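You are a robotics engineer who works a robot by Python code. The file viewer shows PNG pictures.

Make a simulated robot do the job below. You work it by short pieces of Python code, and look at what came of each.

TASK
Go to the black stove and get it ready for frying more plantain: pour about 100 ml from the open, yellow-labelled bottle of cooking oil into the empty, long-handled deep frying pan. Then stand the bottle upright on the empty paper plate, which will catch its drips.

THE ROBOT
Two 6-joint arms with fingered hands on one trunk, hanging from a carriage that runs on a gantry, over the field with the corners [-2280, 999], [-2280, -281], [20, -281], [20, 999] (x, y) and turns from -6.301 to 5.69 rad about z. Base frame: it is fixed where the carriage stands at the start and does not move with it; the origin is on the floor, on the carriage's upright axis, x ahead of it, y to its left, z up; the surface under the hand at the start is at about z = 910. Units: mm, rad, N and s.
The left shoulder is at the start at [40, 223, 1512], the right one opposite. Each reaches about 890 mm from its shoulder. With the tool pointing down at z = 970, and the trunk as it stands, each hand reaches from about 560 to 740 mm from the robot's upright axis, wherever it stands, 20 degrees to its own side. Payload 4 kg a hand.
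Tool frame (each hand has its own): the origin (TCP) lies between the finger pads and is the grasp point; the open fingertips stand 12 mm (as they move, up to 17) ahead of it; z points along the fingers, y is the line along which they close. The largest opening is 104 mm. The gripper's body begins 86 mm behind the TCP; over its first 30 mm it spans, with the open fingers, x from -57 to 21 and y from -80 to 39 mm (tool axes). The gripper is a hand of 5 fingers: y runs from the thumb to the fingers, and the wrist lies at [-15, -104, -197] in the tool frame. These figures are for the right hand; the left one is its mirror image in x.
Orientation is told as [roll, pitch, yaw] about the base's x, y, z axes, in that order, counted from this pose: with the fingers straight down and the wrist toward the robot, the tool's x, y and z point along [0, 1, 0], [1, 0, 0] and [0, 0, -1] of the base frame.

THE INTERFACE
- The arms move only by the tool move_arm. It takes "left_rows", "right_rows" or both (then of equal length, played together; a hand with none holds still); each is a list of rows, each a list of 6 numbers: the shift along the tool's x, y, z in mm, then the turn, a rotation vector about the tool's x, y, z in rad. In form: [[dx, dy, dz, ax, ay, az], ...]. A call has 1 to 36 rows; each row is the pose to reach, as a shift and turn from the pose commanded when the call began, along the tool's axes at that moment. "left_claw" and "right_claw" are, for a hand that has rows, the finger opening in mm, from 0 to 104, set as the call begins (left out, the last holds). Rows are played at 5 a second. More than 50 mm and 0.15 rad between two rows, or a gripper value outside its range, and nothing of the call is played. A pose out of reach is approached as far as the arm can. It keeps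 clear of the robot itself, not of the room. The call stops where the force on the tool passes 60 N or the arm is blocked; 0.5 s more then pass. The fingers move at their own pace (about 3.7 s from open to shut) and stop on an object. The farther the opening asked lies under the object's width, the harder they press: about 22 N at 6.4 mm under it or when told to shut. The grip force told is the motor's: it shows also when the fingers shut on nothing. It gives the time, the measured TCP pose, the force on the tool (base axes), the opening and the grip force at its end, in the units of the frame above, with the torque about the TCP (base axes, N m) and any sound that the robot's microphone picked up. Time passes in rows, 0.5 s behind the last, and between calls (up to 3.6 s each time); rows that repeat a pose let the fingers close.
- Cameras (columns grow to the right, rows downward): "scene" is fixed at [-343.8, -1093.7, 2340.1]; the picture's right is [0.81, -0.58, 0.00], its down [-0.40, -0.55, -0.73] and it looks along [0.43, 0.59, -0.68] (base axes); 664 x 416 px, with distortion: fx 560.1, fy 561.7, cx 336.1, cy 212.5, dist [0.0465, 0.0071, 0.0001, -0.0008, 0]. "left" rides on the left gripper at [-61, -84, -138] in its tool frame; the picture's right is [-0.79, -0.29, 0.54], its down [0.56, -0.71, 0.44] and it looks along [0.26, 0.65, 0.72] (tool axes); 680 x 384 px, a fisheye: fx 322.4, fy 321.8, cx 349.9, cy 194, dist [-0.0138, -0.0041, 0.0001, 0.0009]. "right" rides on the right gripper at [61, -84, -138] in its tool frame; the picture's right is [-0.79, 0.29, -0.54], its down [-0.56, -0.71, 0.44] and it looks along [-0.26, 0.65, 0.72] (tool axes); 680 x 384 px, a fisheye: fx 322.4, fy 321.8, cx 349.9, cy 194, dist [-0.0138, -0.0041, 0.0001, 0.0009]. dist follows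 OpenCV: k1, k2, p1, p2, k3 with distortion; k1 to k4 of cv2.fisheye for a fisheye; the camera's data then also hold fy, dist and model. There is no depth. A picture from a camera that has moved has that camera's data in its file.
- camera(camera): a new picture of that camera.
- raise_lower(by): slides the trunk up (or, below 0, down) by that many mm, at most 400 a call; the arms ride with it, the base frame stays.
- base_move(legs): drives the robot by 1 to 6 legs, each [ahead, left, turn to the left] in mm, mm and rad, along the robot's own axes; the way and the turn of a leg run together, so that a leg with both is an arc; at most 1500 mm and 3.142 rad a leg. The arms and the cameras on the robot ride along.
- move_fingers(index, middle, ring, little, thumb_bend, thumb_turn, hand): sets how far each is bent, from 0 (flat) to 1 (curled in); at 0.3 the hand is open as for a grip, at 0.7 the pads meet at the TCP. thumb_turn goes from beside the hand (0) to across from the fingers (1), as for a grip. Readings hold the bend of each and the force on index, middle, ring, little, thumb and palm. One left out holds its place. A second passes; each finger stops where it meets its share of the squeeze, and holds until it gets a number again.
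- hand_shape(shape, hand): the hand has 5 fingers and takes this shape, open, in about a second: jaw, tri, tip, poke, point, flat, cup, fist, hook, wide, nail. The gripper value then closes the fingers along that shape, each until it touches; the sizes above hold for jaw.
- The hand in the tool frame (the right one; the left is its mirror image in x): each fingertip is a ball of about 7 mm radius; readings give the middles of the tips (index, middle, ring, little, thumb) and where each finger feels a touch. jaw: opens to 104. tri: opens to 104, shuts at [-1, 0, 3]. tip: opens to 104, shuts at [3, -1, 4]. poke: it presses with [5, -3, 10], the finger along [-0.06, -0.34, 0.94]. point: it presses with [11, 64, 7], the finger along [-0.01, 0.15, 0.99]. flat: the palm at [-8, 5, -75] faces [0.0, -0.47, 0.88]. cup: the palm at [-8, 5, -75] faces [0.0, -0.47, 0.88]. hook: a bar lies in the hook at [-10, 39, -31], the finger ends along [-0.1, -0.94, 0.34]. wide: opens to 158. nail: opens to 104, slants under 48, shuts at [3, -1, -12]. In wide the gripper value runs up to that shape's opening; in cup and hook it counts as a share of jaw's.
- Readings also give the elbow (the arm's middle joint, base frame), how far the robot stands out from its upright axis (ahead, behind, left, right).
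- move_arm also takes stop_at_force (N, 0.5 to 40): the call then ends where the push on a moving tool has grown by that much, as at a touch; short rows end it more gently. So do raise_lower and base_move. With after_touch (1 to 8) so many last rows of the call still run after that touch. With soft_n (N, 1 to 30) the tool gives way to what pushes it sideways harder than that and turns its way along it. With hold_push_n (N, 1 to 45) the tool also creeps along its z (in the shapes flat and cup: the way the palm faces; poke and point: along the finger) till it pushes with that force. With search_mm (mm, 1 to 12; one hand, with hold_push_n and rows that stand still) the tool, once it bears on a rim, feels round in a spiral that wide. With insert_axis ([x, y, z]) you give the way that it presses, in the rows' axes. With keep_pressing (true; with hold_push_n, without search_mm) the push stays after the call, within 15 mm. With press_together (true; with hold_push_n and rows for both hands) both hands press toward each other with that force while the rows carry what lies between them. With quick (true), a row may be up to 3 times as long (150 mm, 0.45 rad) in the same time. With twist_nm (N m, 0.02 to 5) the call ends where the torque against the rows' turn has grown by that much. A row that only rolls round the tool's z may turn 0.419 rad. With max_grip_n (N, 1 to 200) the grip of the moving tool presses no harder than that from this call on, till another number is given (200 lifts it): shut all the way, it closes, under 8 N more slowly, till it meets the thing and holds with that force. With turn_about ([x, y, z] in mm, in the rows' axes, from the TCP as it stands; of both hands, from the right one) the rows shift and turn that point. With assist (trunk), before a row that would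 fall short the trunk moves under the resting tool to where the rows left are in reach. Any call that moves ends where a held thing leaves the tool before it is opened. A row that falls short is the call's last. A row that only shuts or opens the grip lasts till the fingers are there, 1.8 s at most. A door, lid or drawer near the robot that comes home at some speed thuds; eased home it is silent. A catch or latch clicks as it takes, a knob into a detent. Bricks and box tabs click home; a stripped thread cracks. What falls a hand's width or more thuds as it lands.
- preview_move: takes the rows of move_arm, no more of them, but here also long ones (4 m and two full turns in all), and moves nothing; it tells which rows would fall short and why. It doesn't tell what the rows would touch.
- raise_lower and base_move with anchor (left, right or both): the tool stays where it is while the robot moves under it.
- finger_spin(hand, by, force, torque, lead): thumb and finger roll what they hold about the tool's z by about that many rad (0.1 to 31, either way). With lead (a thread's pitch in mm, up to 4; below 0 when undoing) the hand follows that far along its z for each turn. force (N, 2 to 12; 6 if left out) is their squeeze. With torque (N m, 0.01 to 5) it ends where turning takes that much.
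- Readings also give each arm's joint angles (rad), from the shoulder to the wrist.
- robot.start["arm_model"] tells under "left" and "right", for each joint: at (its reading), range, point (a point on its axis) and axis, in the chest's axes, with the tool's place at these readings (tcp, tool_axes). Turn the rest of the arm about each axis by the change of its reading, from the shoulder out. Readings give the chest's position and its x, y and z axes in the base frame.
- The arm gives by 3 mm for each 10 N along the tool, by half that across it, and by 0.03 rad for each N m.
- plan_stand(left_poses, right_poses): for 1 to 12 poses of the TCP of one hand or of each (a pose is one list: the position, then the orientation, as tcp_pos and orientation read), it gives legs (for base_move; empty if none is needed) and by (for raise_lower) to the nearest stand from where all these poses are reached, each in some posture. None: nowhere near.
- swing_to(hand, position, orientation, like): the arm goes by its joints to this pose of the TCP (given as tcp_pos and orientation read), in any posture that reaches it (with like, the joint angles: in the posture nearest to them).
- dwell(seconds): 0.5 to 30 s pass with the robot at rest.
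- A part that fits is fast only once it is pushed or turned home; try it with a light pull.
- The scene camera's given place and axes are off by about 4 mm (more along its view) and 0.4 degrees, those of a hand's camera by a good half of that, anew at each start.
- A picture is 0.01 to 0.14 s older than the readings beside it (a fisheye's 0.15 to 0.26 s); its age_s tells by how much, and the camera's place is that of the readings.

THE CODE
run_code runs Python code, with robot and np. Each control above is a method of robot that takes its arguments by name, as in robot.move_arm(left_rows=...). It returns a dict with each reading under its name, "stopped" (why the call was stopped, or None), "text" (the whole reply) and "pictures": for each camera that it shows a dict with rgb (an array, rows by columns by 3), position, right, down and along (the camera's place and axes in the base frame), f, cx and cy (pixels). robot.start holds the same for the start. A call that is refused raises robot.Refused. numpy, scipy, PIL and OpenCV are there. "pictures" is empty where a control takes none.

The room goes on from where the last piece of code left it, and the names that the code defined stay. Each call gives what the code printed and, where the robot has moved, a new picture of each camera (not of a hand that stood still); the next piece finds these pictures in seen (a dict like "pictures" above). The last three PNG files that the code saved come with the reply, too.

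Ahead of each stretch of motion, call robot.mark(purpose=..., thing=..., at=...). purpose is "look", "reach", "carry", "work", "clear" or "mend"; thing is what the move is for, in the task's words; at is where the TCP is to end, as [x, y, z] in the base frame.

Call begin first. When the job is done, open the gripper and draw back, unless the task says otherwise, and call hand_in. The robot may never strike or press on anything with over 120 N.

Request:
begin()

```text
The code runs in /workdir/runs/start0.
time_s: 0.0
left_tcp_pos: [592.4, 425.0, 1225.8]
left_orientation: [0.0, 0.0, 0.001]
left_wrist_force: [-0.4, -0.8, -1.0]
left_torque: [0.04, 0.01, -0.01]
left_gripper_width: 103.5
left_gripper_force: 0.0
left_shape: jaw
left_bend: [0.3, 0.3, 0.3, 0.3, 0.3, 0.98]
left_finger forces: [0.0, 0.0, 0.0, 0.1, 0.1, 0.0]
left_fingertips: [[-11.2, 57.8, 3.1], [10.9, 59.2, 4.6], [30.7, 59.2, 0.0], [55.8, 54.7, -17.6], [0.3, -59.4, 2.3]]
left_joint angles: [0.522, 0.473, 0.0, 1.688, 0.469, -1.552, 0.052]
left_elbow: [217.8, 378.9, 1261.5]
right_tcp_pos: [379.8, -313.4, 1226.4]
right_orientation: [0.0, 0.0, 0.0]
right_wrist_force: [0.3, -0.1, -0.1]
right_torque: [-0.01, 0.02, 0.02]
right_gripper_width: 103.8
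right_gripper_force: 0.0
right_shape: jaw
right_bend: [0.3, 0.3, 0.3, 0.3, 0.3, 0.98]
right_finger forces: [0.0, 0.1, 0.1, 0.0, 0.1, 0.1]
right_fingertips: [[11.2, 58.4, 2.4], [-10.3, 59.2, 3.7], [-30.7, 59.5, -0.4], [-55.4, 55.0, -18.1], [-0.2, -58.7, 1.9]]
right_joint angles: [-0.094, 1.332, 0.0, 2.332, -2.26, 1.194, -2.339]
right_elbow: [62.2, -557.1, 1429.3]
trunk travel left (down, up): [-685.0, 115.0]
robot x, y, heading: [-2.8, 3.8, 0.001]
stands out: [668.0, 94.0, 487.0, 635.0]
chest position: [-0.2, 1.5, 1513.0]
chest axes: [[1.0, 0.0, 0.0], [0.0, 1.0, 0.0], [0.0, 0.0, 1.0]]
at 0 s; pictures: scene, right, left
```

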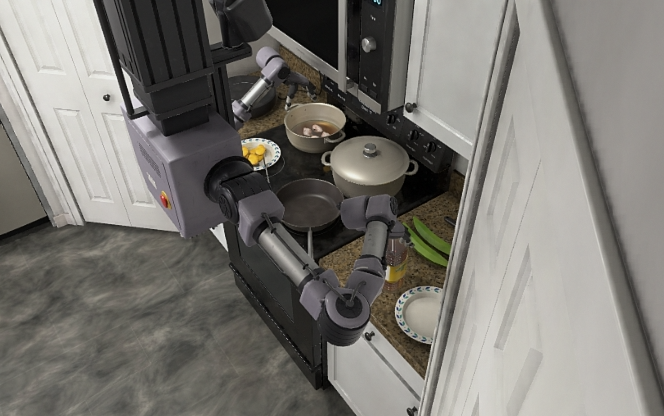

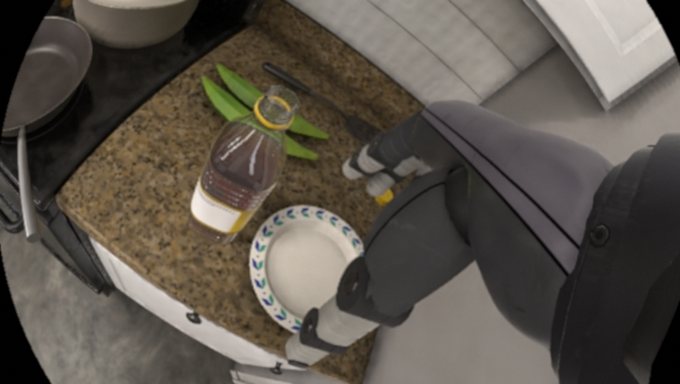

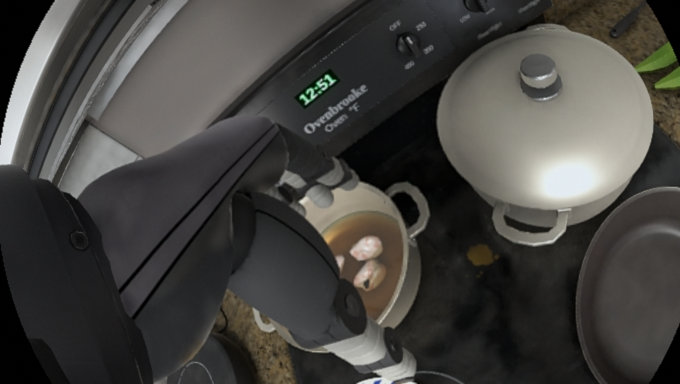

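```python
import cv2, json
from PIL import Image
print(robot.start.keys())
P0=robot.start['pictures']
for k,p in P0.items():
    print(k,{a:(b if a!='rgb' else b.shape) for a,b in p.items()})
    Image.fromarray(p['rgb']).resize((p['rgb'].shape[1]*3,p['rgb'].shape[0]*3),Image.LANCZOS).save(f'{k}0.png')
print(json.dumps(robot.start['arm_model'],default=str))
```

```text
dict_keys(['stopped', 'text', 'time_s', 'left_tcp_pos', 'left_orientation', 'left_wrist_force', 'left_torque', 'left_gripper_width', 'left_gripper_force', 'left_shape', 'left_bend', 'left_finger forces', 'left_fingertips', 'left_joint angles', 'left_elbow', 'right_tcp_pos', 'right_orientation', 'right_wrist_force', 'right_torque', 'right_gripper_width', 'right_gripper_force', 'right_shape', 'right_bend', 'right_finger forces', 'right_fingertips', 'right_joint angles', 'right_elbow', 'trunk travel left (down, up)', 'robot x, y, heading', 'stands out', 'chest position', 'chest axes', 'pictures', 'arm_model'])
scene {'position': array([ -343.8, -1093.7,  2340.1]), 'right': array([ 0.8111, -0.5849,  0.    ]), 'down': array([-0.3997, -0.5542, -0.7302]), 'along': array([ 0.4271,  0.5922, -0.6833]), 'f': 560.1, 'cx': 336.1, 'cy': 212.5, 'fy': 561.7, 'dist': array([ 0.0465,  0.0071,  0.0001, -0.0008,  0.    ]), 'model': 'radial', 'age_s': 0.035, 'rgb': (416, 664, 3)}
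right {'position': array([ 295.1, -253.4, 1363.7]), 'right': array([ 0.2889, -0.7881,  0.5435]), 'down': array([-0.7058, -0.5589, -0.4352]), 'along': array([ 0.6468, -0.2578, -0.7177]), 'f': 322.4, 'cx': 349.9, 'cy': 194.0, 'fy': 321.8, 'dist': array([-0.0138, -0.0041,  0.0001,  0.0009]), 'model': 'fisheye', 'age_s': 0.234, 'rgb': (384, 680, 3)}
left {'position': array([ 509.2,  363.5, 1363.7]), 'right': array([-0.2886, -0.7884, -0.5432]), 'down': array([-0.7058,  0.5586, -0.4357]), 'along': array([ 0.647 ,  0.2577, -0.7177]), 'f': 322.4, 'cx': 349.9, 'cy': 194.0, 'fy': 321.8, 'dist': array([-0.0138, -0.0041,  0.0001,  0.0009]), 'model': 'fisheye', 'age_s': 0.158, 'rgb': (384, 680, 3)}
{"left": {"at": [0.52238, 0.47316, 0.0, 1.68686, 0.46932, -1.5509, 0.05271], "range": [[-1.15192, 2.96706], [-0.40143, 2.56563], [0.0, 0.0], [0.03491, 2.51327], [-2.86234, 2.86234], [-2.00713, 2.00713], [-3.00197, 3.00197]], "point": [[40.0, 152.4, 0.0], [40.0, 223.0, 0.0], [85.9, 270.0, -79.6], [219.1, 379.8, -250.3], [315.5, 388.3, -214.0], [488.1, 439.7, -89.1], [521.2, 439.7, -133.0]], "axis": [[0.0, -1.0, 0.0], [0.8666, 0.0, 0.499], [0.0, 0.0, 0.0], [0.2274, -0.8901, -0.3949], [-0.8093, 0.0528, -0.585], [-0.0422, -0.9986, -0.0318], [-0.6019, 0.0, 0.7986]], "slides": [false, false, false, false, false, false, false], "tcp": [592.5, 424.7, -286.4], "tool_axes": [[0.0, 1.0, 0.0001], [1.0, 0.0, 0.0001], [0.0001, 0.0001, -1.0]]}, "right": {"at": [-0.09407, 1.33134, 0.0, 2.33106, -2.2602, 1.19398, -2.33804], "range": [[-1.15192, 2.96706], [-0.40143, 2.56563], [0.0, 0.0], [0.03491, 2.51327], [-2.86234, 2.86234], [-2.00713, 2.00713], [-3.00197, 3.00197]], "point": [[40.0, -152.3, 0.0], [40.0, -223.0, 0.0], [37.7, -323.3, -24.4], [62.5, -557.3, -84.1], [155.6, -512.4, -81.9], [274.3, -328.4, -89.1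], [307.4, -328.4, -133.0]], "axis": [[0.0, -1.0, 0.0], [-0.9956, 0.0, 0.0939], [0.0, 0.0, 0.0], [0.0913, -0.2371, 0.9672], [0.7368, 0.6695, 0.0946], [-0.575, 0.6941, -0.4332], [0.6018, 0.0001, -0.7986]], "slides": [false, false, false, false, false, false, false], "tcp": [378.8, -313.4, -286.3], "tool_axes": [[-0.0002, 1.0, 0.0], [1.0, 0.0002, 0.0], [0.0, 0.0, -1.0]]}}
at 0 s; pictures: scene0.png
```

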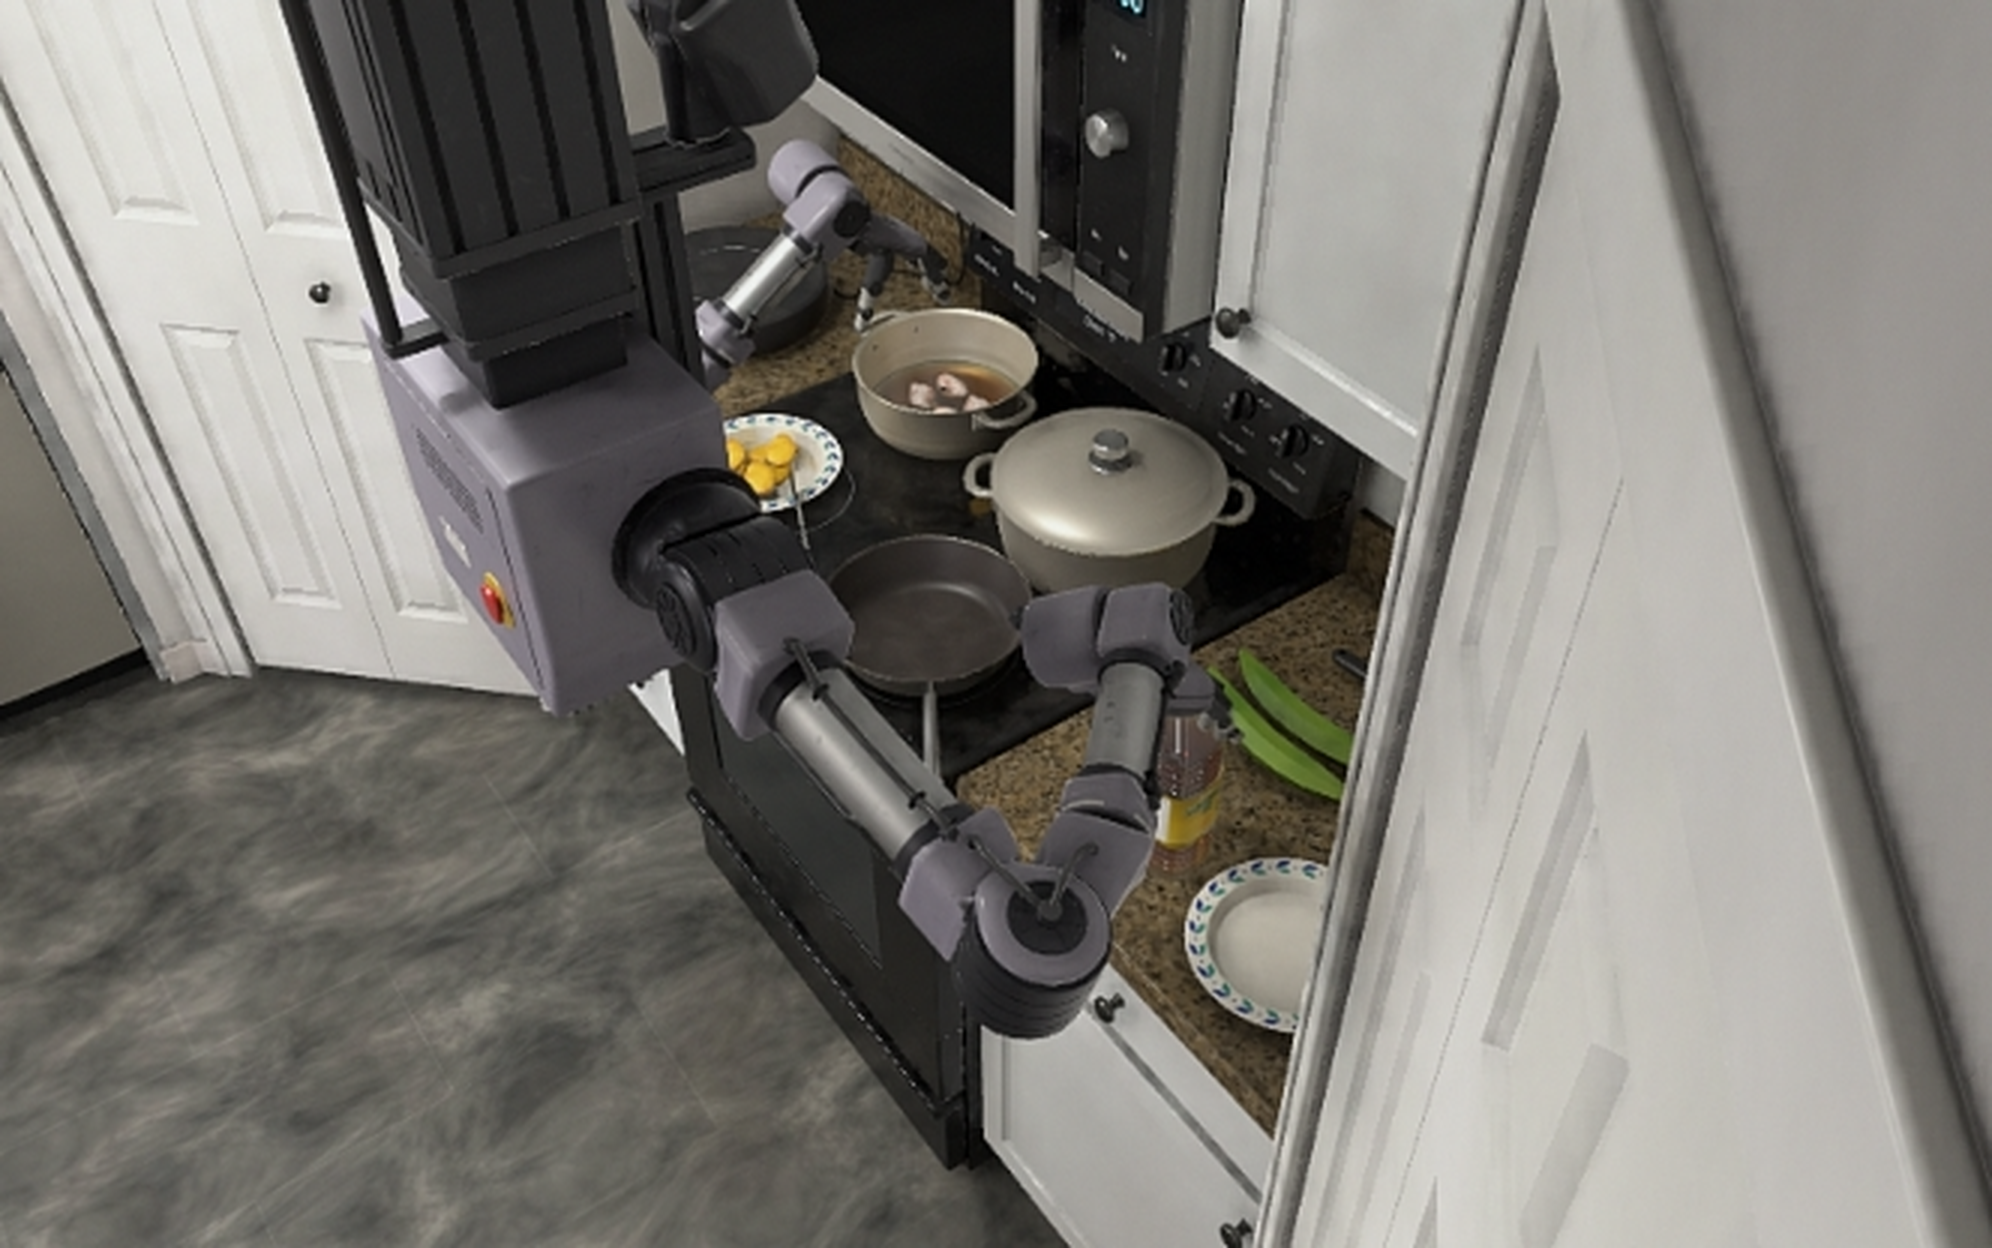

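View /workdir/runs/start0/right0.png

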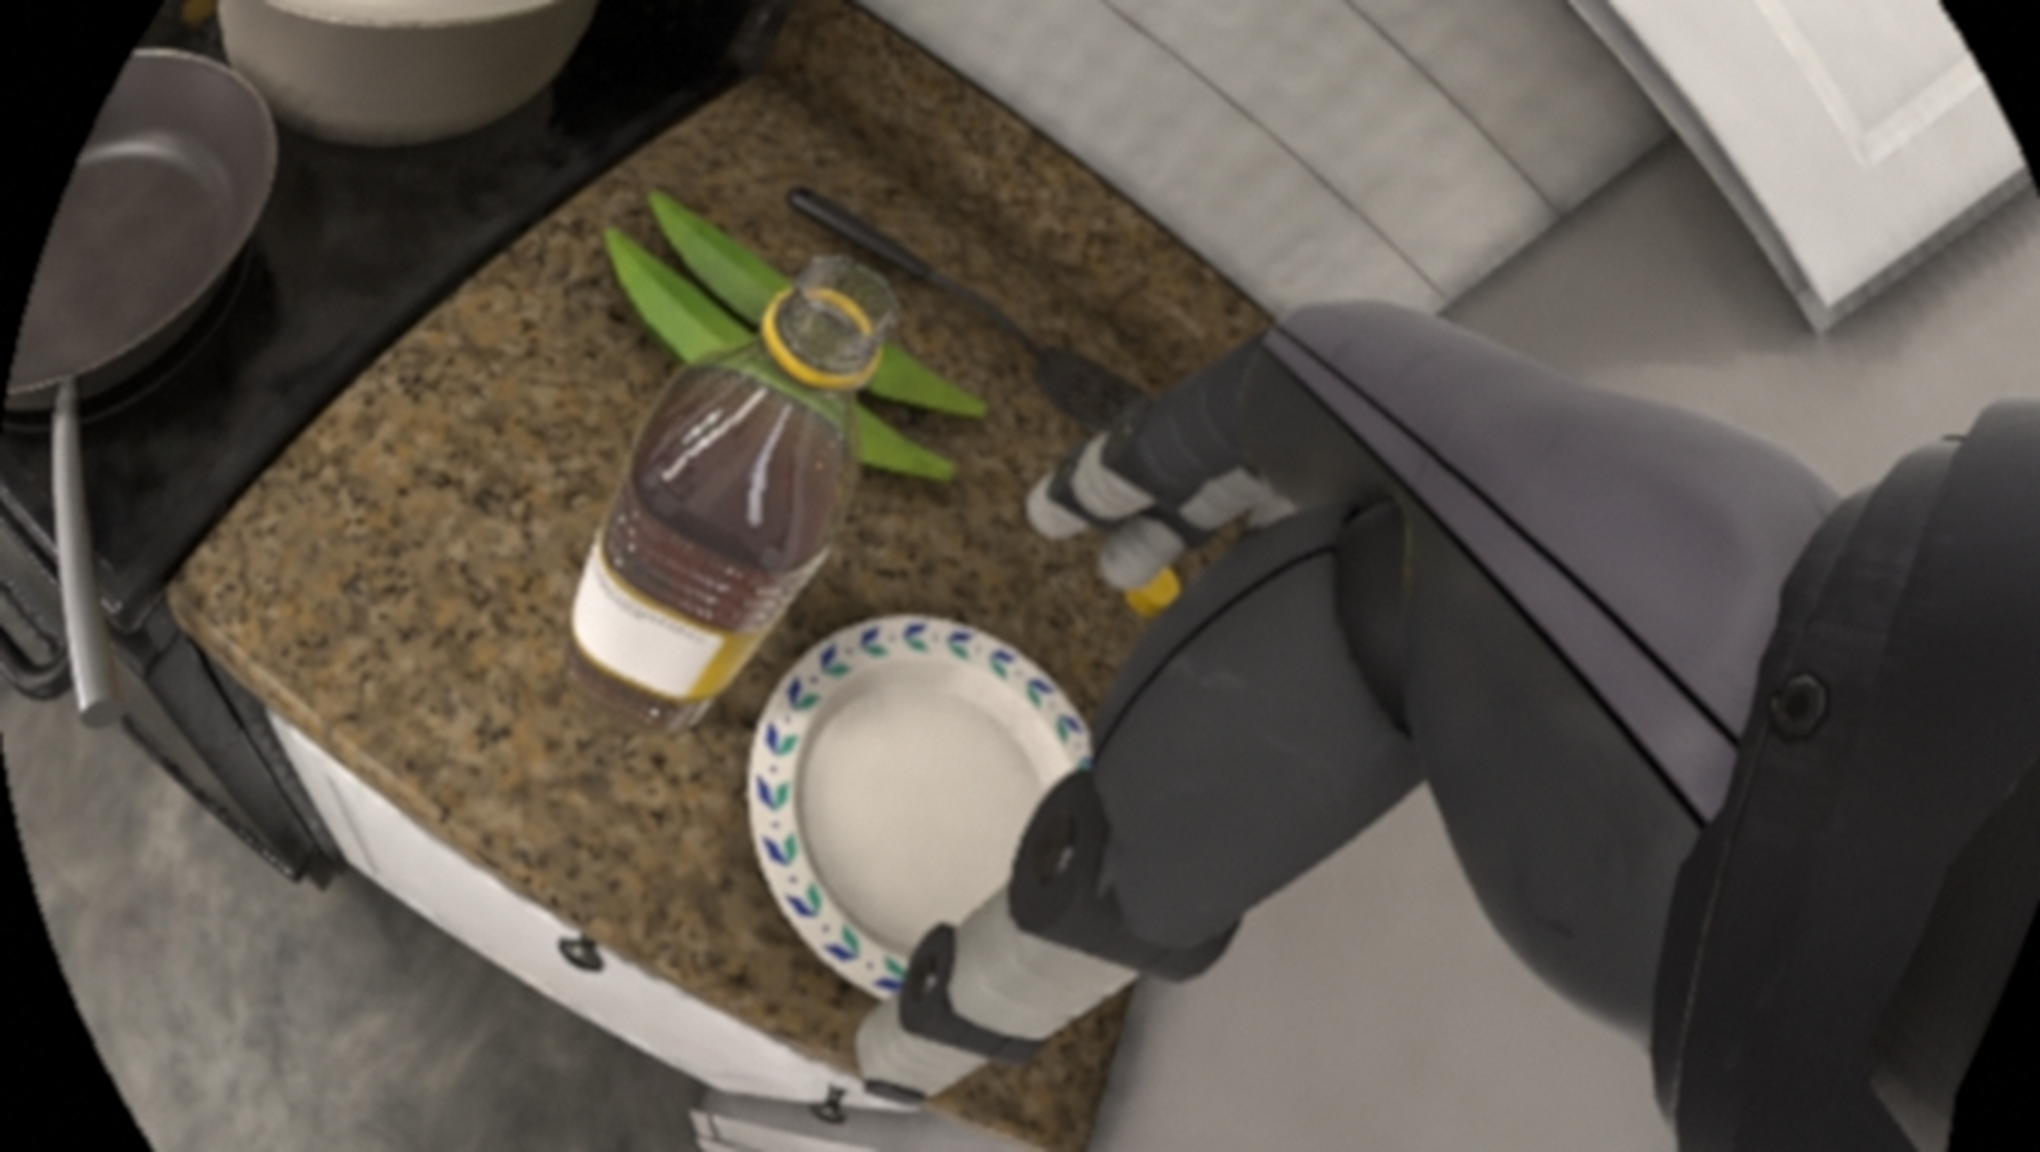

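View /workdir/runs/start0/left0.png

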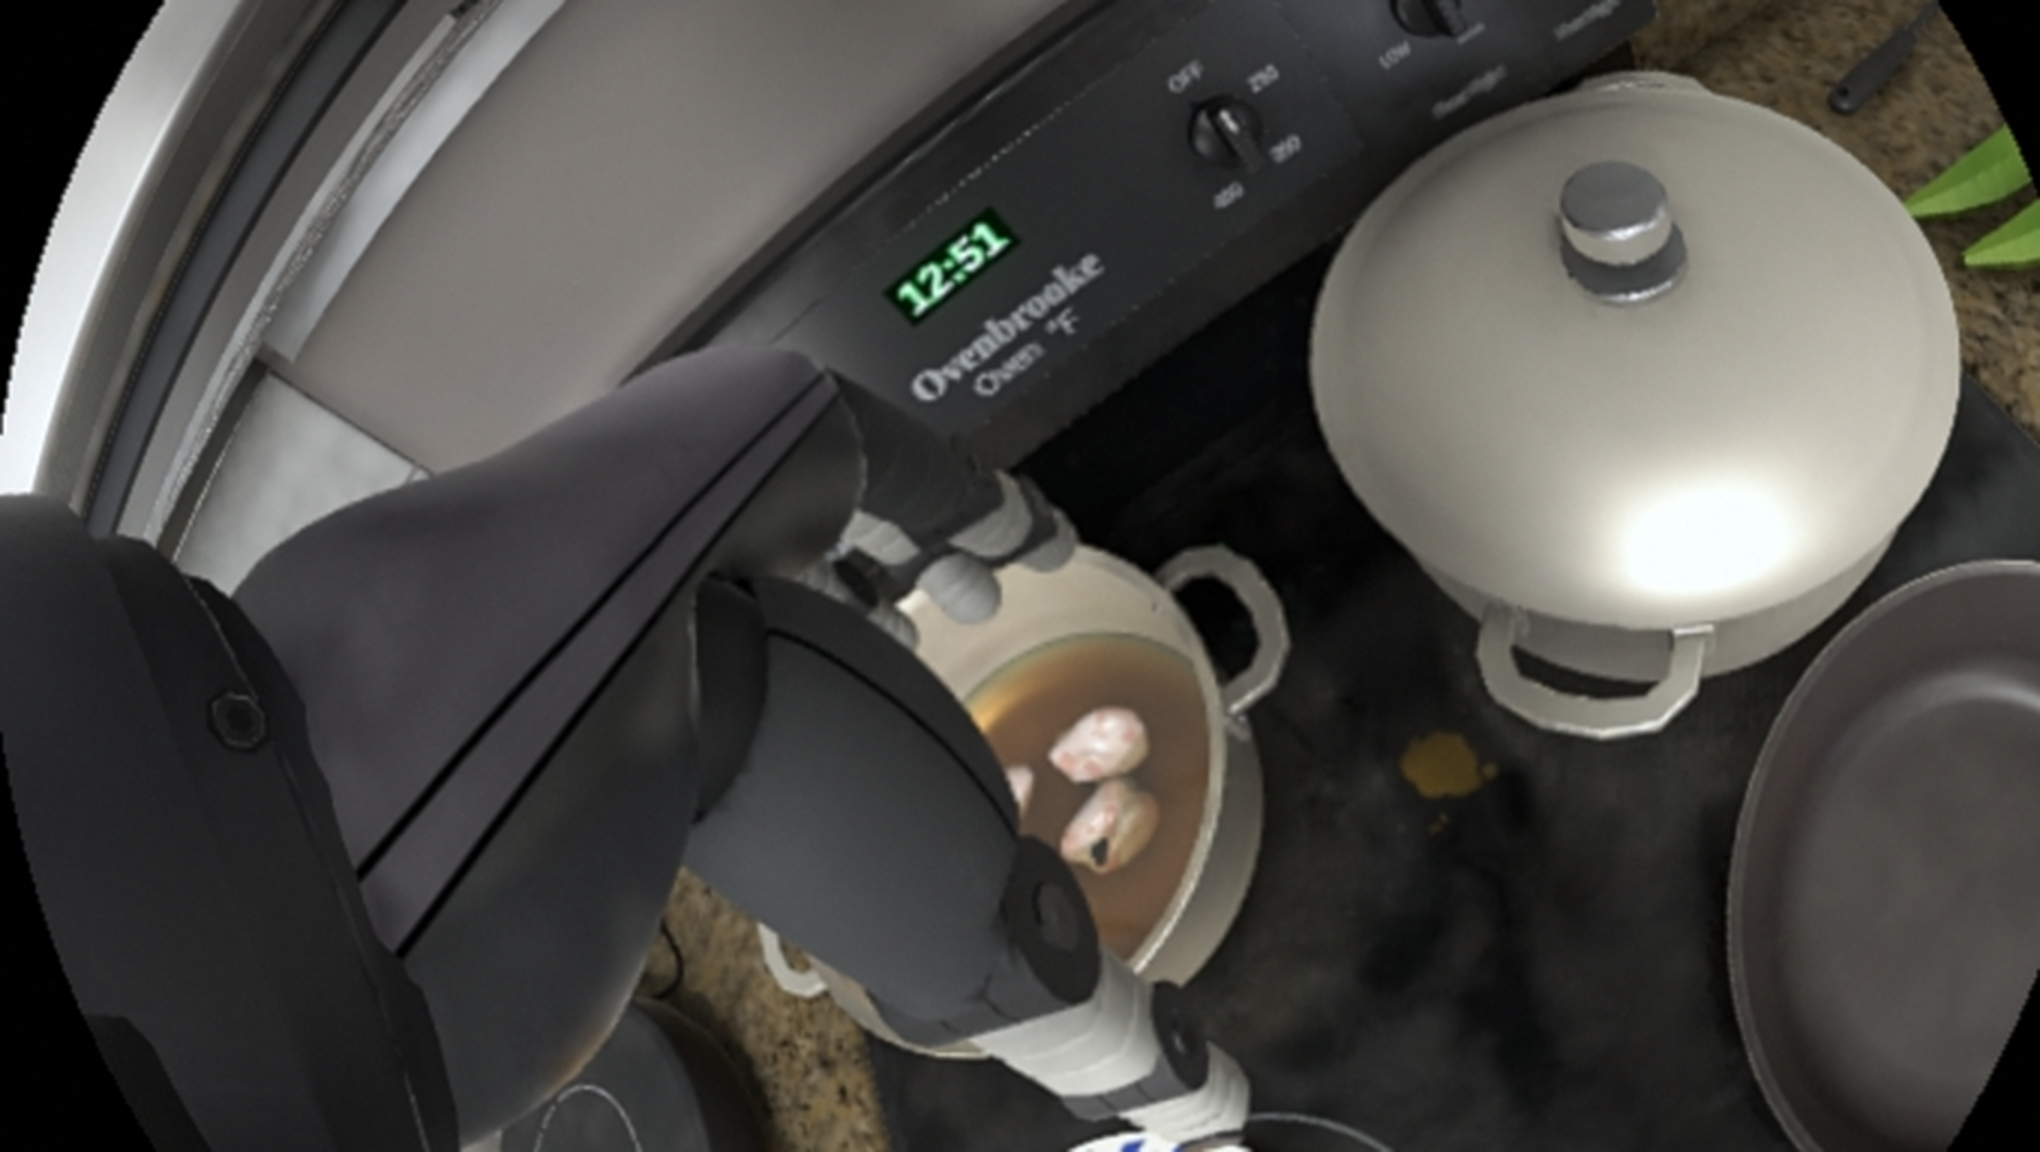

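```python
from scipy.spatial.transform import Rotation as Rot
from scipy.optimize import least_squares
def K(p): return np.array([[p['f'],0,p['cx']],[0,p['fy'],p['cy']],[0,0,1.]])
def Rc(p): return np.array([p['right'],p['down'],p['along']])
def ray(p,u,v):
    pt=np.array([[[u,v]]],float)
    if p['model']=='fisheye':
        x=(u-p['cx'])/p['f'];y=(v-p['cy'])/p['fy'];td=np.hypot(x,y);t=td;k=p['dist']
        for i in range(20): t=td/(1+k[0]*t**2+k[1]*t**4+k[2]*t**6+k[3]*t**8)
        d=np.array([np.sin(t)*x/td,np.sin(t)*y/td,np.cos(t)])
    else:
        n=cv2.undistortPoints(pt,K(p),np.array(p['dist']))[0,0]; d=np.array([n[0],n[1],1])
    d=Rc(p).T@d; return d/np.linalg.norm(d)
def proj(p,X):
    X=np.atleast_2d(np.array(X,float)); c=(X-p['position'])@Rc(p).T
    if p['model']=='fisheye':
        r=np.hypot(c[:,0],c[:,1]);t=np.arctan2(r,c[:,2]);k=p['dist']
        td=t*(1+k[0]*t**2+k[1]*t**4+k[2]*t**6+k[3]*t**8)
        return np.c_[p['cx']+p['f']*td*c[:,0]/r,p['cy']+p['fy']*td*c[:,1]/r]
    return cv2.projectPoints(c,np.zeros(3),np.zeros(3),K(p),np.array(p['dist']))[0][:,0]
def onz(p,u,v,z):
    d=ray(p,u,v); return p['position']+d*(z-p['position'][2])/d[2]
def tri(*obs):
    A=np.zeros((3,3));b=np.zeros(3)
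    for p,u,v in obs:
        d=ray(p,u,v);M=np.eye(3)-np.outer(d,d);A+=M;b+=M@p['position']
    X=np.linalg.solve(A,b)
    return X,[np.round(proj(p,X)[0]-[u,v],1) for p,u,v in obs]
def avg(cam,n=8):
    ims=[]
    for i in range(n):
        r=robot.camera(camera=cam); p=r['pictures'][cam]; ims.append(p['rgb'].astype(float))
    p=dict(p); p['rgb']=np.clip(np.mean(ims,0)+.5,0,255).astype(np.uint8); return p
def crop(p,box,s,name,curves=(),grid=True,gamma=1):
    x0,y0,x1,y1=box
    im=p['rgb'][y0:y1,x0:x1]
    im=(255*(im/255.)**gamma).astype(np.uint8)
    im=cv2.resize(im,None,fx=s,fy=s,interpolation=cv2.INTER_CUBIC).copy()
    if grid:
        st=10 if s>=5 else 20
        for x in range((x0//st+1)*st,x1,st):
            X=int((x-x0+.5)*s); cv2.line(im,(X,0),(X,8),(0,255,255),1); cv2.putText(im,str(x),(X-12,20),0,.4,(0,255,255),1)
        for y in range((y0//st+1)*st,y1,st):
            Y=int((y-y0+.5)*s); cv2.line(im,(0,Y),(8,Y),(0,255,255),1); cv2.putText(im,str(y),(10,Y+4),0,.4,(0,255,255),1)
    for c,col in curves:
        q=(proj(p,c)-[x0,y0]+.5)*s
        for a in q: cv2.circle(im,(int(a[0]),int(a[1])),1,col,-1)
    Image.fromarray(im).save(name)
def circ(c,r,n=90,ax=(0,0,1)):
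    ax=np.array(ax,float);ax/=np.linalg.norm(ax)
    e1=np.cross(ax,[0,1,0.01]);e1/=np.linalg.norm(e1);e2=np.cross(ax,e1)
    t=np.linspace(0,2*np.pi,n,endpoint=False); return np.array(c)+r*(np.outer(np.cos(t),e1)+np.outer(np.sin(t),e2))
np.set_printoptions(precision=3,suppress=True,linewidth=150)
S0,R0,L0=P0['scene'],P0['right'],P0['left']
f=lambda u,v:((u+.5)/3-.5,(v+.5)/3-.5)
print('plantain tip',tri((S0,*f(1245,652)),(R0,*f(655,195)),(L0,*f(1908,208))))
print('plantain tip2',tri((S0,*f(1213,672)),(R0,*f(611,232)),(L0,*f(1966,258))))
print('spatula',tri((S0,*f(1340,657)),(R0,*f(795,195)),(L0,*f(1838,100))))
print('knob',tri((S0,*f(1104,1010)),(R0,*f(580,955))))
print('handle root',tri((S0,*f(930,685)),(R0,*f(68,383))))
print('pot knob',tri((S0,*f(1110,440)),(L0,*f(1613,198))))
r=robot.camera(camera='scene'); print(r['text'])
crop(S0,(360,210,460,350),8,'a.png')
crop(R0,(170,70,330,260),6,'b.png')
crop(S0,(260,165,360,270),10,'c.png',gamma=.7)
```

```text
plantain tip (array([755.052, -55.934, 932.677]), [array([-0.7, -0.8]), array([0. , 2.6]), array([-1. , -1.6])])
plantain tip2 (array([706.449, -55.962, 928.858]), [array([-0.2, -1.3]), array([-0.5,  3.3]), array([-0.7, -1.3])])
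spatula (array([ 856.967, -119.198,  918.83 ]), [array([-0.3, -1.3]), array([0.4, 2.3]), array([-0.3, -0.1])])
knob (array([ 373.88 , -282.289,  772.291]), [array([ 0.9, -0.1]), array([-1.4,  0.8])])
handle root (array([402.883, 102.335, 951.111]), [array([-0.2, -0.4]), array([0.6, 0.9])])
pot knob (array([ 739.099,  195.562, 1102.821]), [array([ 0., -0.]), array([0. , 0.1])])
taken
at 0 s; pictures: a.png, b.png, c.png
```

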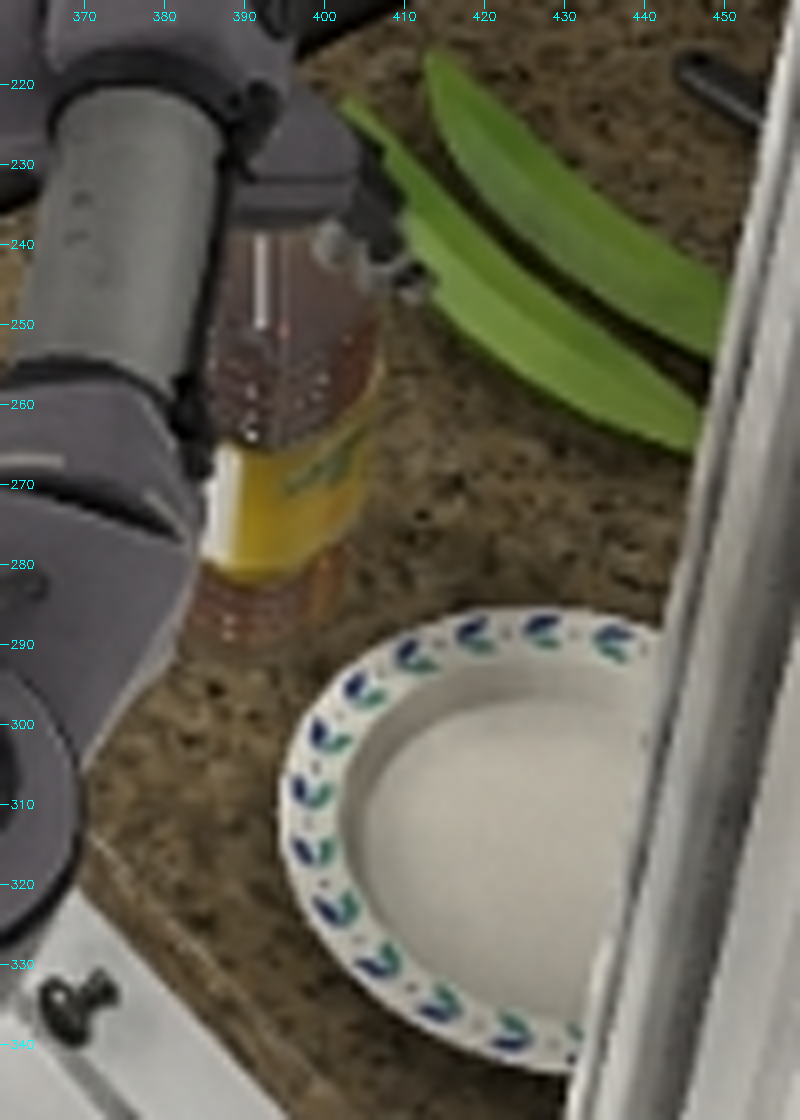

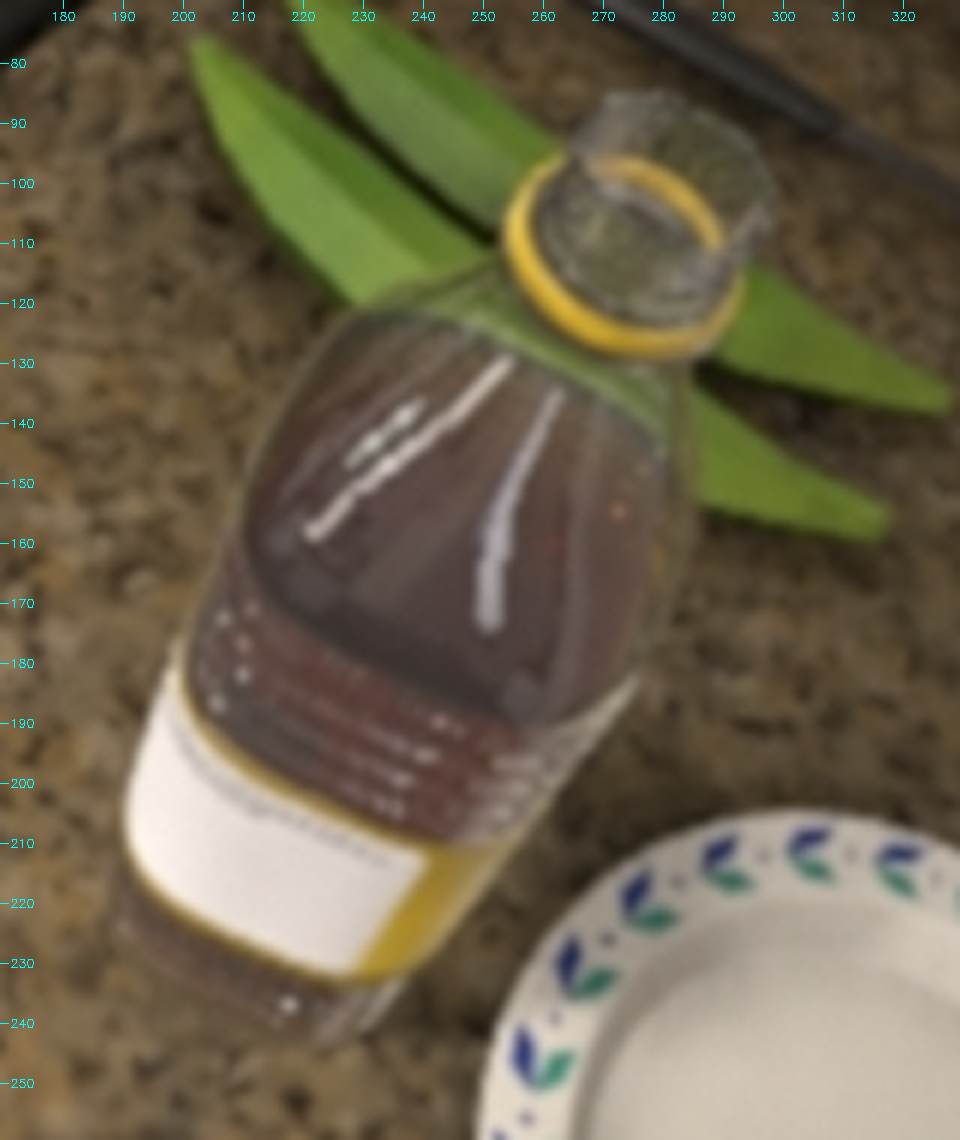

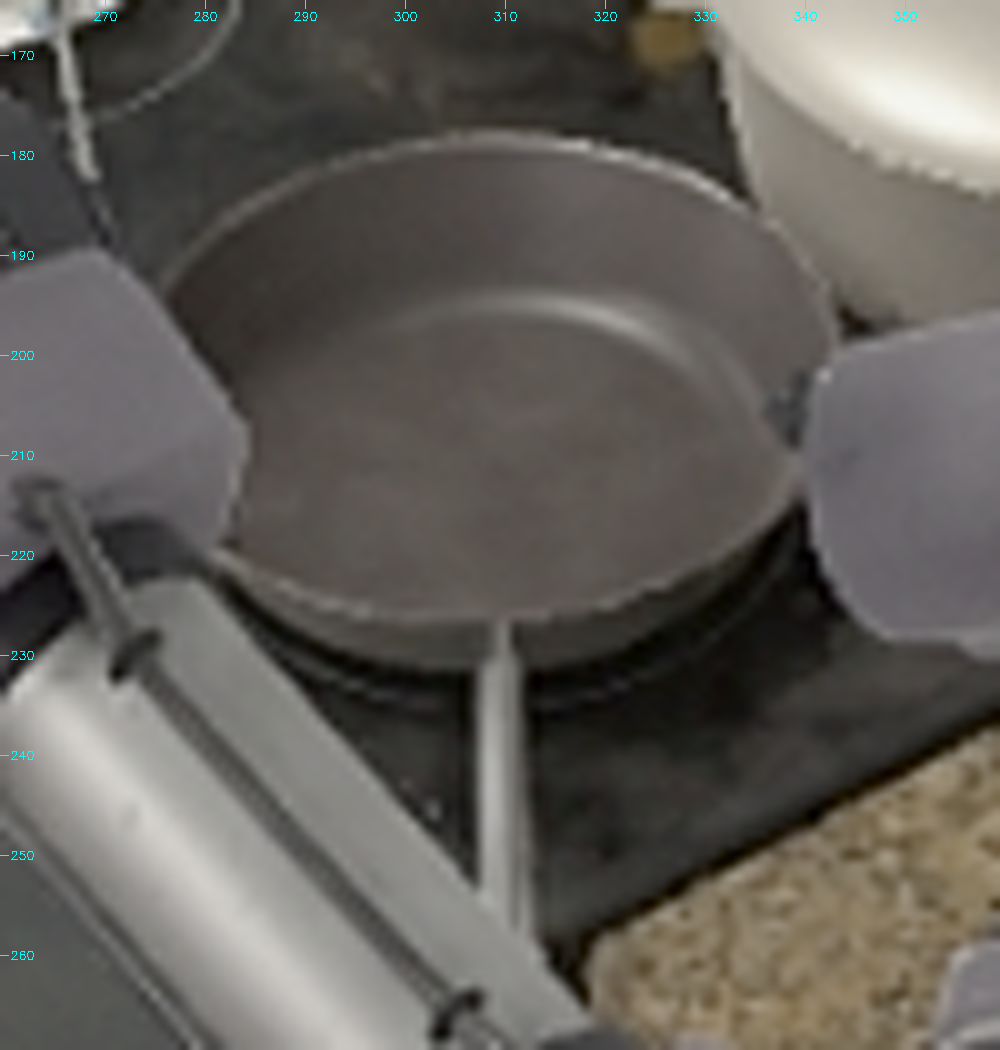

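```python
S0=avg('scene');R0=avg('right');L0=avg('left')
def cr(box,s): return lambda u,v:(box[0]+u/s-.5,box[1]+v/s-.5)
fa=cr((360,210),8);fb=cr((170,70),6);fc=cr((260,165),10)
def fitc(obs,x0):
    def res(x):
        return [np.hypot(*(onz(p,u,v,x[2])[:2]-x[:2]))-x[3] for p,(u,v) in obs]
    s=least_squares(res,x0);return s.x,np.round(s.fun,1)
pan=[(S0,fc(*q)) for q in [(170,280),(230,213),(330,160),(480,132),(600,147),(700,182),(790,250),(835,320),(780,500),(700,562),(600,602),(400,613),(300,590),(230,555)]]
pan+=[(R0,f(*q)) for q in [(150,50),(200,56),(250,88),(275,150),(262,215),(220,280),(160,335),(100,370),(30,388)]]
pan+=[(L0,f(*q)) for q in [(2000,563),(1900,582),(1820,650),(1765,750),(1732,880),(1740,1000),(1790,1120)]]
print('pan',fitc(pan,[480,200,970,120]))
pl=[(S0,fa(*q)) for q in [(540,606),(640,618),(440,620),(350,670),(295,740),(278,820),(300,910),(360,985),(450,1045),(550,1073)]]
pl+=[(R0,f(*q)) for q in [(915,614),(1000,632),(1060,685),(830,636),(775,695),(748,790),(765,885),(815,955),(870,993)]]
print('plate',fitc(pl,[480,-400,925,110]))
print('label corner top',tri((S0,*fa(241,447)),(R0,*fb(428,852))))
print('label corner bot',tri((S0,*fa(232,570)),(R0,*fb(352,972))))
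print('counter corner',tri((S0,*fc(585,970)),(R0,*f(170,590))))
print('stain',tri((S0,*fc(665,40)),(L0,*f(1440,765))))
crop(S0,(370,225,420,300),14,'a.png',gamma=.7)
crop(R0,(180,75,310,255),7,'b.png',gamma=.7)
```

```text
pan (array([460.903, 193.177, 980.568, 131.157]), array([-2.8, -0.3,  0.7,  0.5, -3.1, -4.4, -5.3, -3.5, -3.8, -2.1, -0.5,  0.5,  1.7,  1.8,  5.2,  6. ,  3.4,  2.4,  3.1,  3.5,  3. ,  1.3, -4. ,
       -4.3,  0.6,  0.9, -0.3,  0.8,  0. , -1.1]))
plate (array([ 518.548, -410.878,  922.255,  115.138]), array([-3.2, -3.7, -1. ,  0.5,  2.7,  4.1,  4.6,  2.6,  0.5, -2.8,  1.4,  4.9,  0.2,  0.5, -1.5, -1.4, -0.7, -2.7, -4.9]))
label corner top (array([ 465.921, -257.017, 1041.586]), [array([ 0.7, -0.6]), array([-1.6,  2. ])])
label corner bot (array([ 468.841, -257.307,  967.431]), [array([ 1.1, -0.7]), array([-2.1,  2.2])])
counter corner (array([385.034,  23.791, 854.277]), [array([0.5, 0.3]), array([-1. , -0.3])])
stain (array([669.684, 377.203, 914.831]), [array([ 0.7, -0.3]), array([0.4, 1.9])])
at 0 s; pictures: a.png, b.png
```

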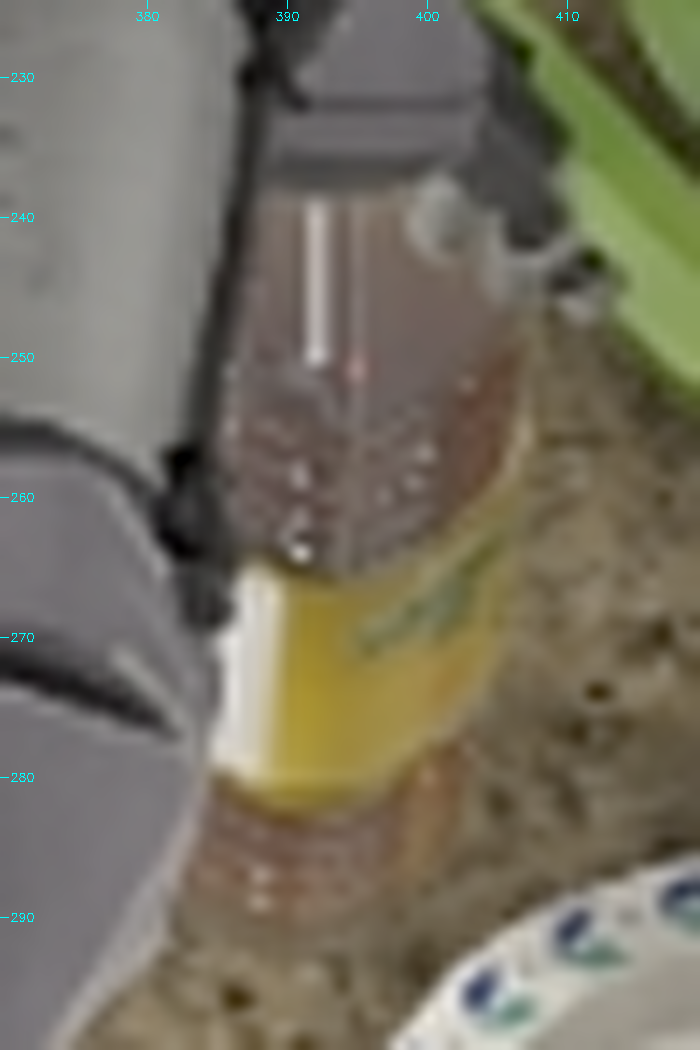

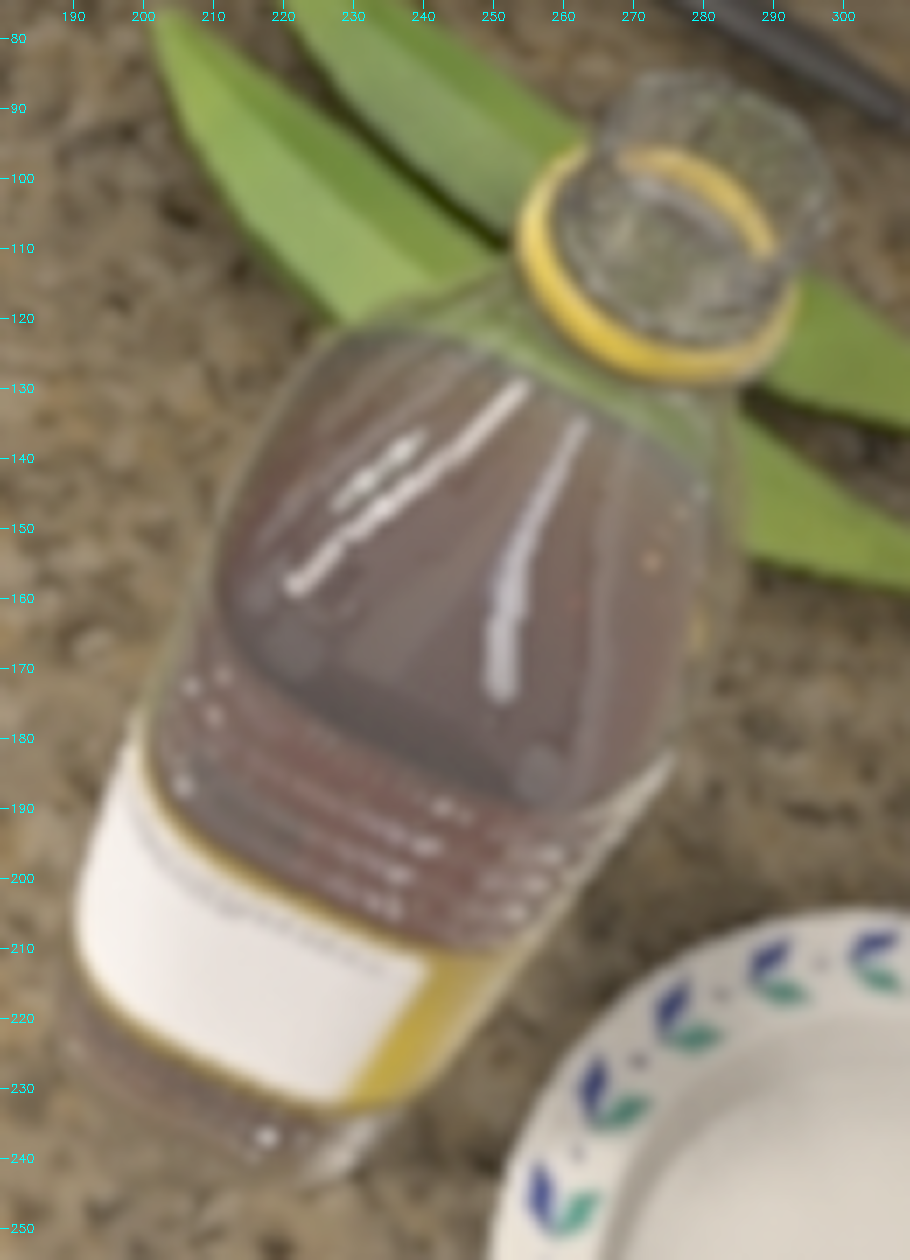

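```python
def adj(p,e):
    q=dict(p);R=Rc(p);R2=Rot.from_rotvec(e[3:]).as_matrix()@R
    q['position']=p['position']+R.T@e[:3];q['right'],q['down'],q['along']=R2;return q
ga=cr((370,225),14);gb=cr((180,75),7)
pts=[[('S',f(1245,652)),('R',f(655,195)),('L',f(1908,208))],
[('S',f(1213,672)),('R',f(611,232)),('L',f(1966,258))],
[('S',f(1340,657)),('R',f(795,195)),('L',f(1838,100))],
[('S',f(1104,1010)),('R',f(580,955))],
[('S',f(1110,440)),('L',f(1613,198))],
[('S',ga(283,575)),('R',gb(432,965))],
[('S',ga(268,785)),('R',gb(345,1100))],
[('S',fc(665,40)),('L',f(1440,765))]]
nm=lambda p:'S' if p['model']!='fisheye' else ('R' if p['position'][1]<0 else 'L')
panO=[(nm(p),q) for p,q in pan];plO=[(nm(p),q) for p,q in pl]
labtop=[('R',gb(*q)) for q in [(147,720),(153,770),(180,820),(230,860),(300,897),(380,932),(440,950),(490,953)]]+[('S',ga(*q)) for q in [(250,560),(300,578),(340,582),(400,565),(450,528),(495,480)]]
labbot=[('R',gb(*q)) for q in [(76,930),(85,975),(120,1020),(180,1058),(250,1090),(320,1110),(370,1112),(410,1098)]]+[('S',ga(*q)) for q in [(220,780),(260,803),(310,812),(370,798),(420,762),(470,725)]]
liq=[('R',gb(*q)) for q in [(218,600),(232,640),(280,692),(350,735),(430,775),(510,805),(570,808),(630,770),(690,600),(705,500),(660,445),(560,385),(470,340),(390,328),(330,350),(280,420),(235,510)]]
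ring=[('R',gb(*q)) for q in [(518,235),(530,190),(570,153),(535,290),(580,340),(640,372),(710,382),(770,355),(797,300)]]
mouth=[('R',gb(*q)) for q in [(592,125),(625,85),(690,72),(750,88),(810,135),(835,190),(815,240)]]
def sd(P,c,yaw,a,b,r):
    d=P[:2]-c;x=abs(d[0]*np.cos(yaw)+d[1]*np.sin(yaw));y=abs(-d[0]*np.sin(yaw)+d[1]*np.cos(yaw))
    q=np.array([x-a+r,y-b+r]);return np.linalg.norm(np.maximum(q,0))+min(q.max(),0)-r
def res(x,ret=False):
    C={'S':adj(S0,x[:6]),'R':adj(R0,x[6:12]),'L':adj(L0,x[12:18])}
    r=list(x[:3]/[3,3,6])+list(x[3:6]/.005)+list(x[6:9]/2)+list(x[9:12]/.003)+list(x[12:15]/2)+list(x[15:18]/.003)
    Xs=[]
    for o in pts:
        X,_=tri(*[(C[c],*q) for c,q in o]);Xs.append(X)
        for c,q in o:r+=list((proj(C[c],X)[0]-q)/.8)
    r.append((Xs[-1][2]-914)/5)
    for O,c in((panO,x[18:22]),(plO,x[22:26])):
        r+=[(np.hypot(*(onz(C[k],*q,c[2])[:2]-c[:2]))-c[3])/1.5 for k,q in O]
    r.append((x[24]-928)/5)
    b=x[26:]
    for O,z,dl in((labtop,b[6],0),(labbot,b[7],0),(liq,b[8],1.5)):
        r+=[(sd(onz(C[k],*q,z),b[:2],b[2],b[3],b[4],b[5])+dl)/(1 if k=='R' else 2) for k,q in O]
    for O,z,rr in((ring,b[9],b[10]),(mouth,b[11],b[12])):
        r+=[(np.hypot(*(onz(C[k],*q,z)[:2]-b[:2]))-rr)/.7 for k,q in O]
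    if ret:return C,Xs
    return np.array(r)
x0=np.r_[np.zeros(18),461,193,980,131,518,-411,925,115,505,-225,0,42,42,18,1040,965,1090,1170,20,1190,17]
s=least_squares(res,x0,x_scale='jac');x=s.x;xs0=x.copy()
sg=np.sqrt(np.diag(np.linalg.inv(s.jac.T@s.jac)))
print(s.cost,len(s.fun));print(x[:18].reshape(3,6));print('pan',x[18:22],'plate',x[22:26]);print('bottle',x[26:]);print(sg[26:])
C,Xs=res(x,True);print(np.array(Xs))
def rrect(c,yaw,a,b,r,z,n=120):
    t=np.linspace(0,2*np.pi,n,endpoint=False);out=[]
    for ti in t:
        d=np.array([np.cos(ti),np.sin(ti)]);lo,hi=0,100
        for i in range(20):
            m=(lo+hi)/2
            if sd(c+m*d,c,yaw,a,b,r)>0:hi=m
            else:lo=m
        out.append([*(c+lo*d),z])
    return np.array(out)
b=x[26:]
cv=[(rrect(b[:2],*b[2:6],z),(255,0,0)) for z in(912,b[6],b[7],b[8])]+[(circ([*b[:2],b[9]],b[10]),(0,255,0)),(circ([*b[:2],b[11]],b[12]),(0,255,0))]
crop(C['S'],(370,205,420,300),10,'a.png',cv,gamma=.7)
crop(C['R'],(180,75,310,255),7,'b.png',cv,gamma=.7)
```

```text
59.03083719426212 168
[[-0.17   0.904  5.908 -0.    -0.003  0.003]
 [ 0.192  0.655 -1.555  0.006 -0.002  0.002]
 [-0.621 -1.253  0.45   0.002  0.002  0.004]]
pan [464.522 192.442 976.904 130.558] plate [ 516.069 -410.795  926.417  112.46 ]
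bottle [ 502.913 -230.823    0.192   39.685   37.769   23.626 1039.68   959.311 1088.618 1161.461   19.354 1180.368   15.94 ]
[2.184 1.745 0.021 0.53  0.486 1.312 2.475 2.83  2.334 2.038 0.303 1.969 0.394]
[[ 758.929  -57.299  929.734]
 [ 709.963  -57.444  926.094]
 [ 861.668 -120.637  915.675]
 [ 372.347 -286.724  779.951]
 [ 743.659  194.563 1100.933]
 [ 466.093 -260.197 1041.63 ]
 [ 468.317 -261.019  970.804]
 [ 674.443  377.208  910.875]]
at 0 s; pictures: a.png, b.png
```

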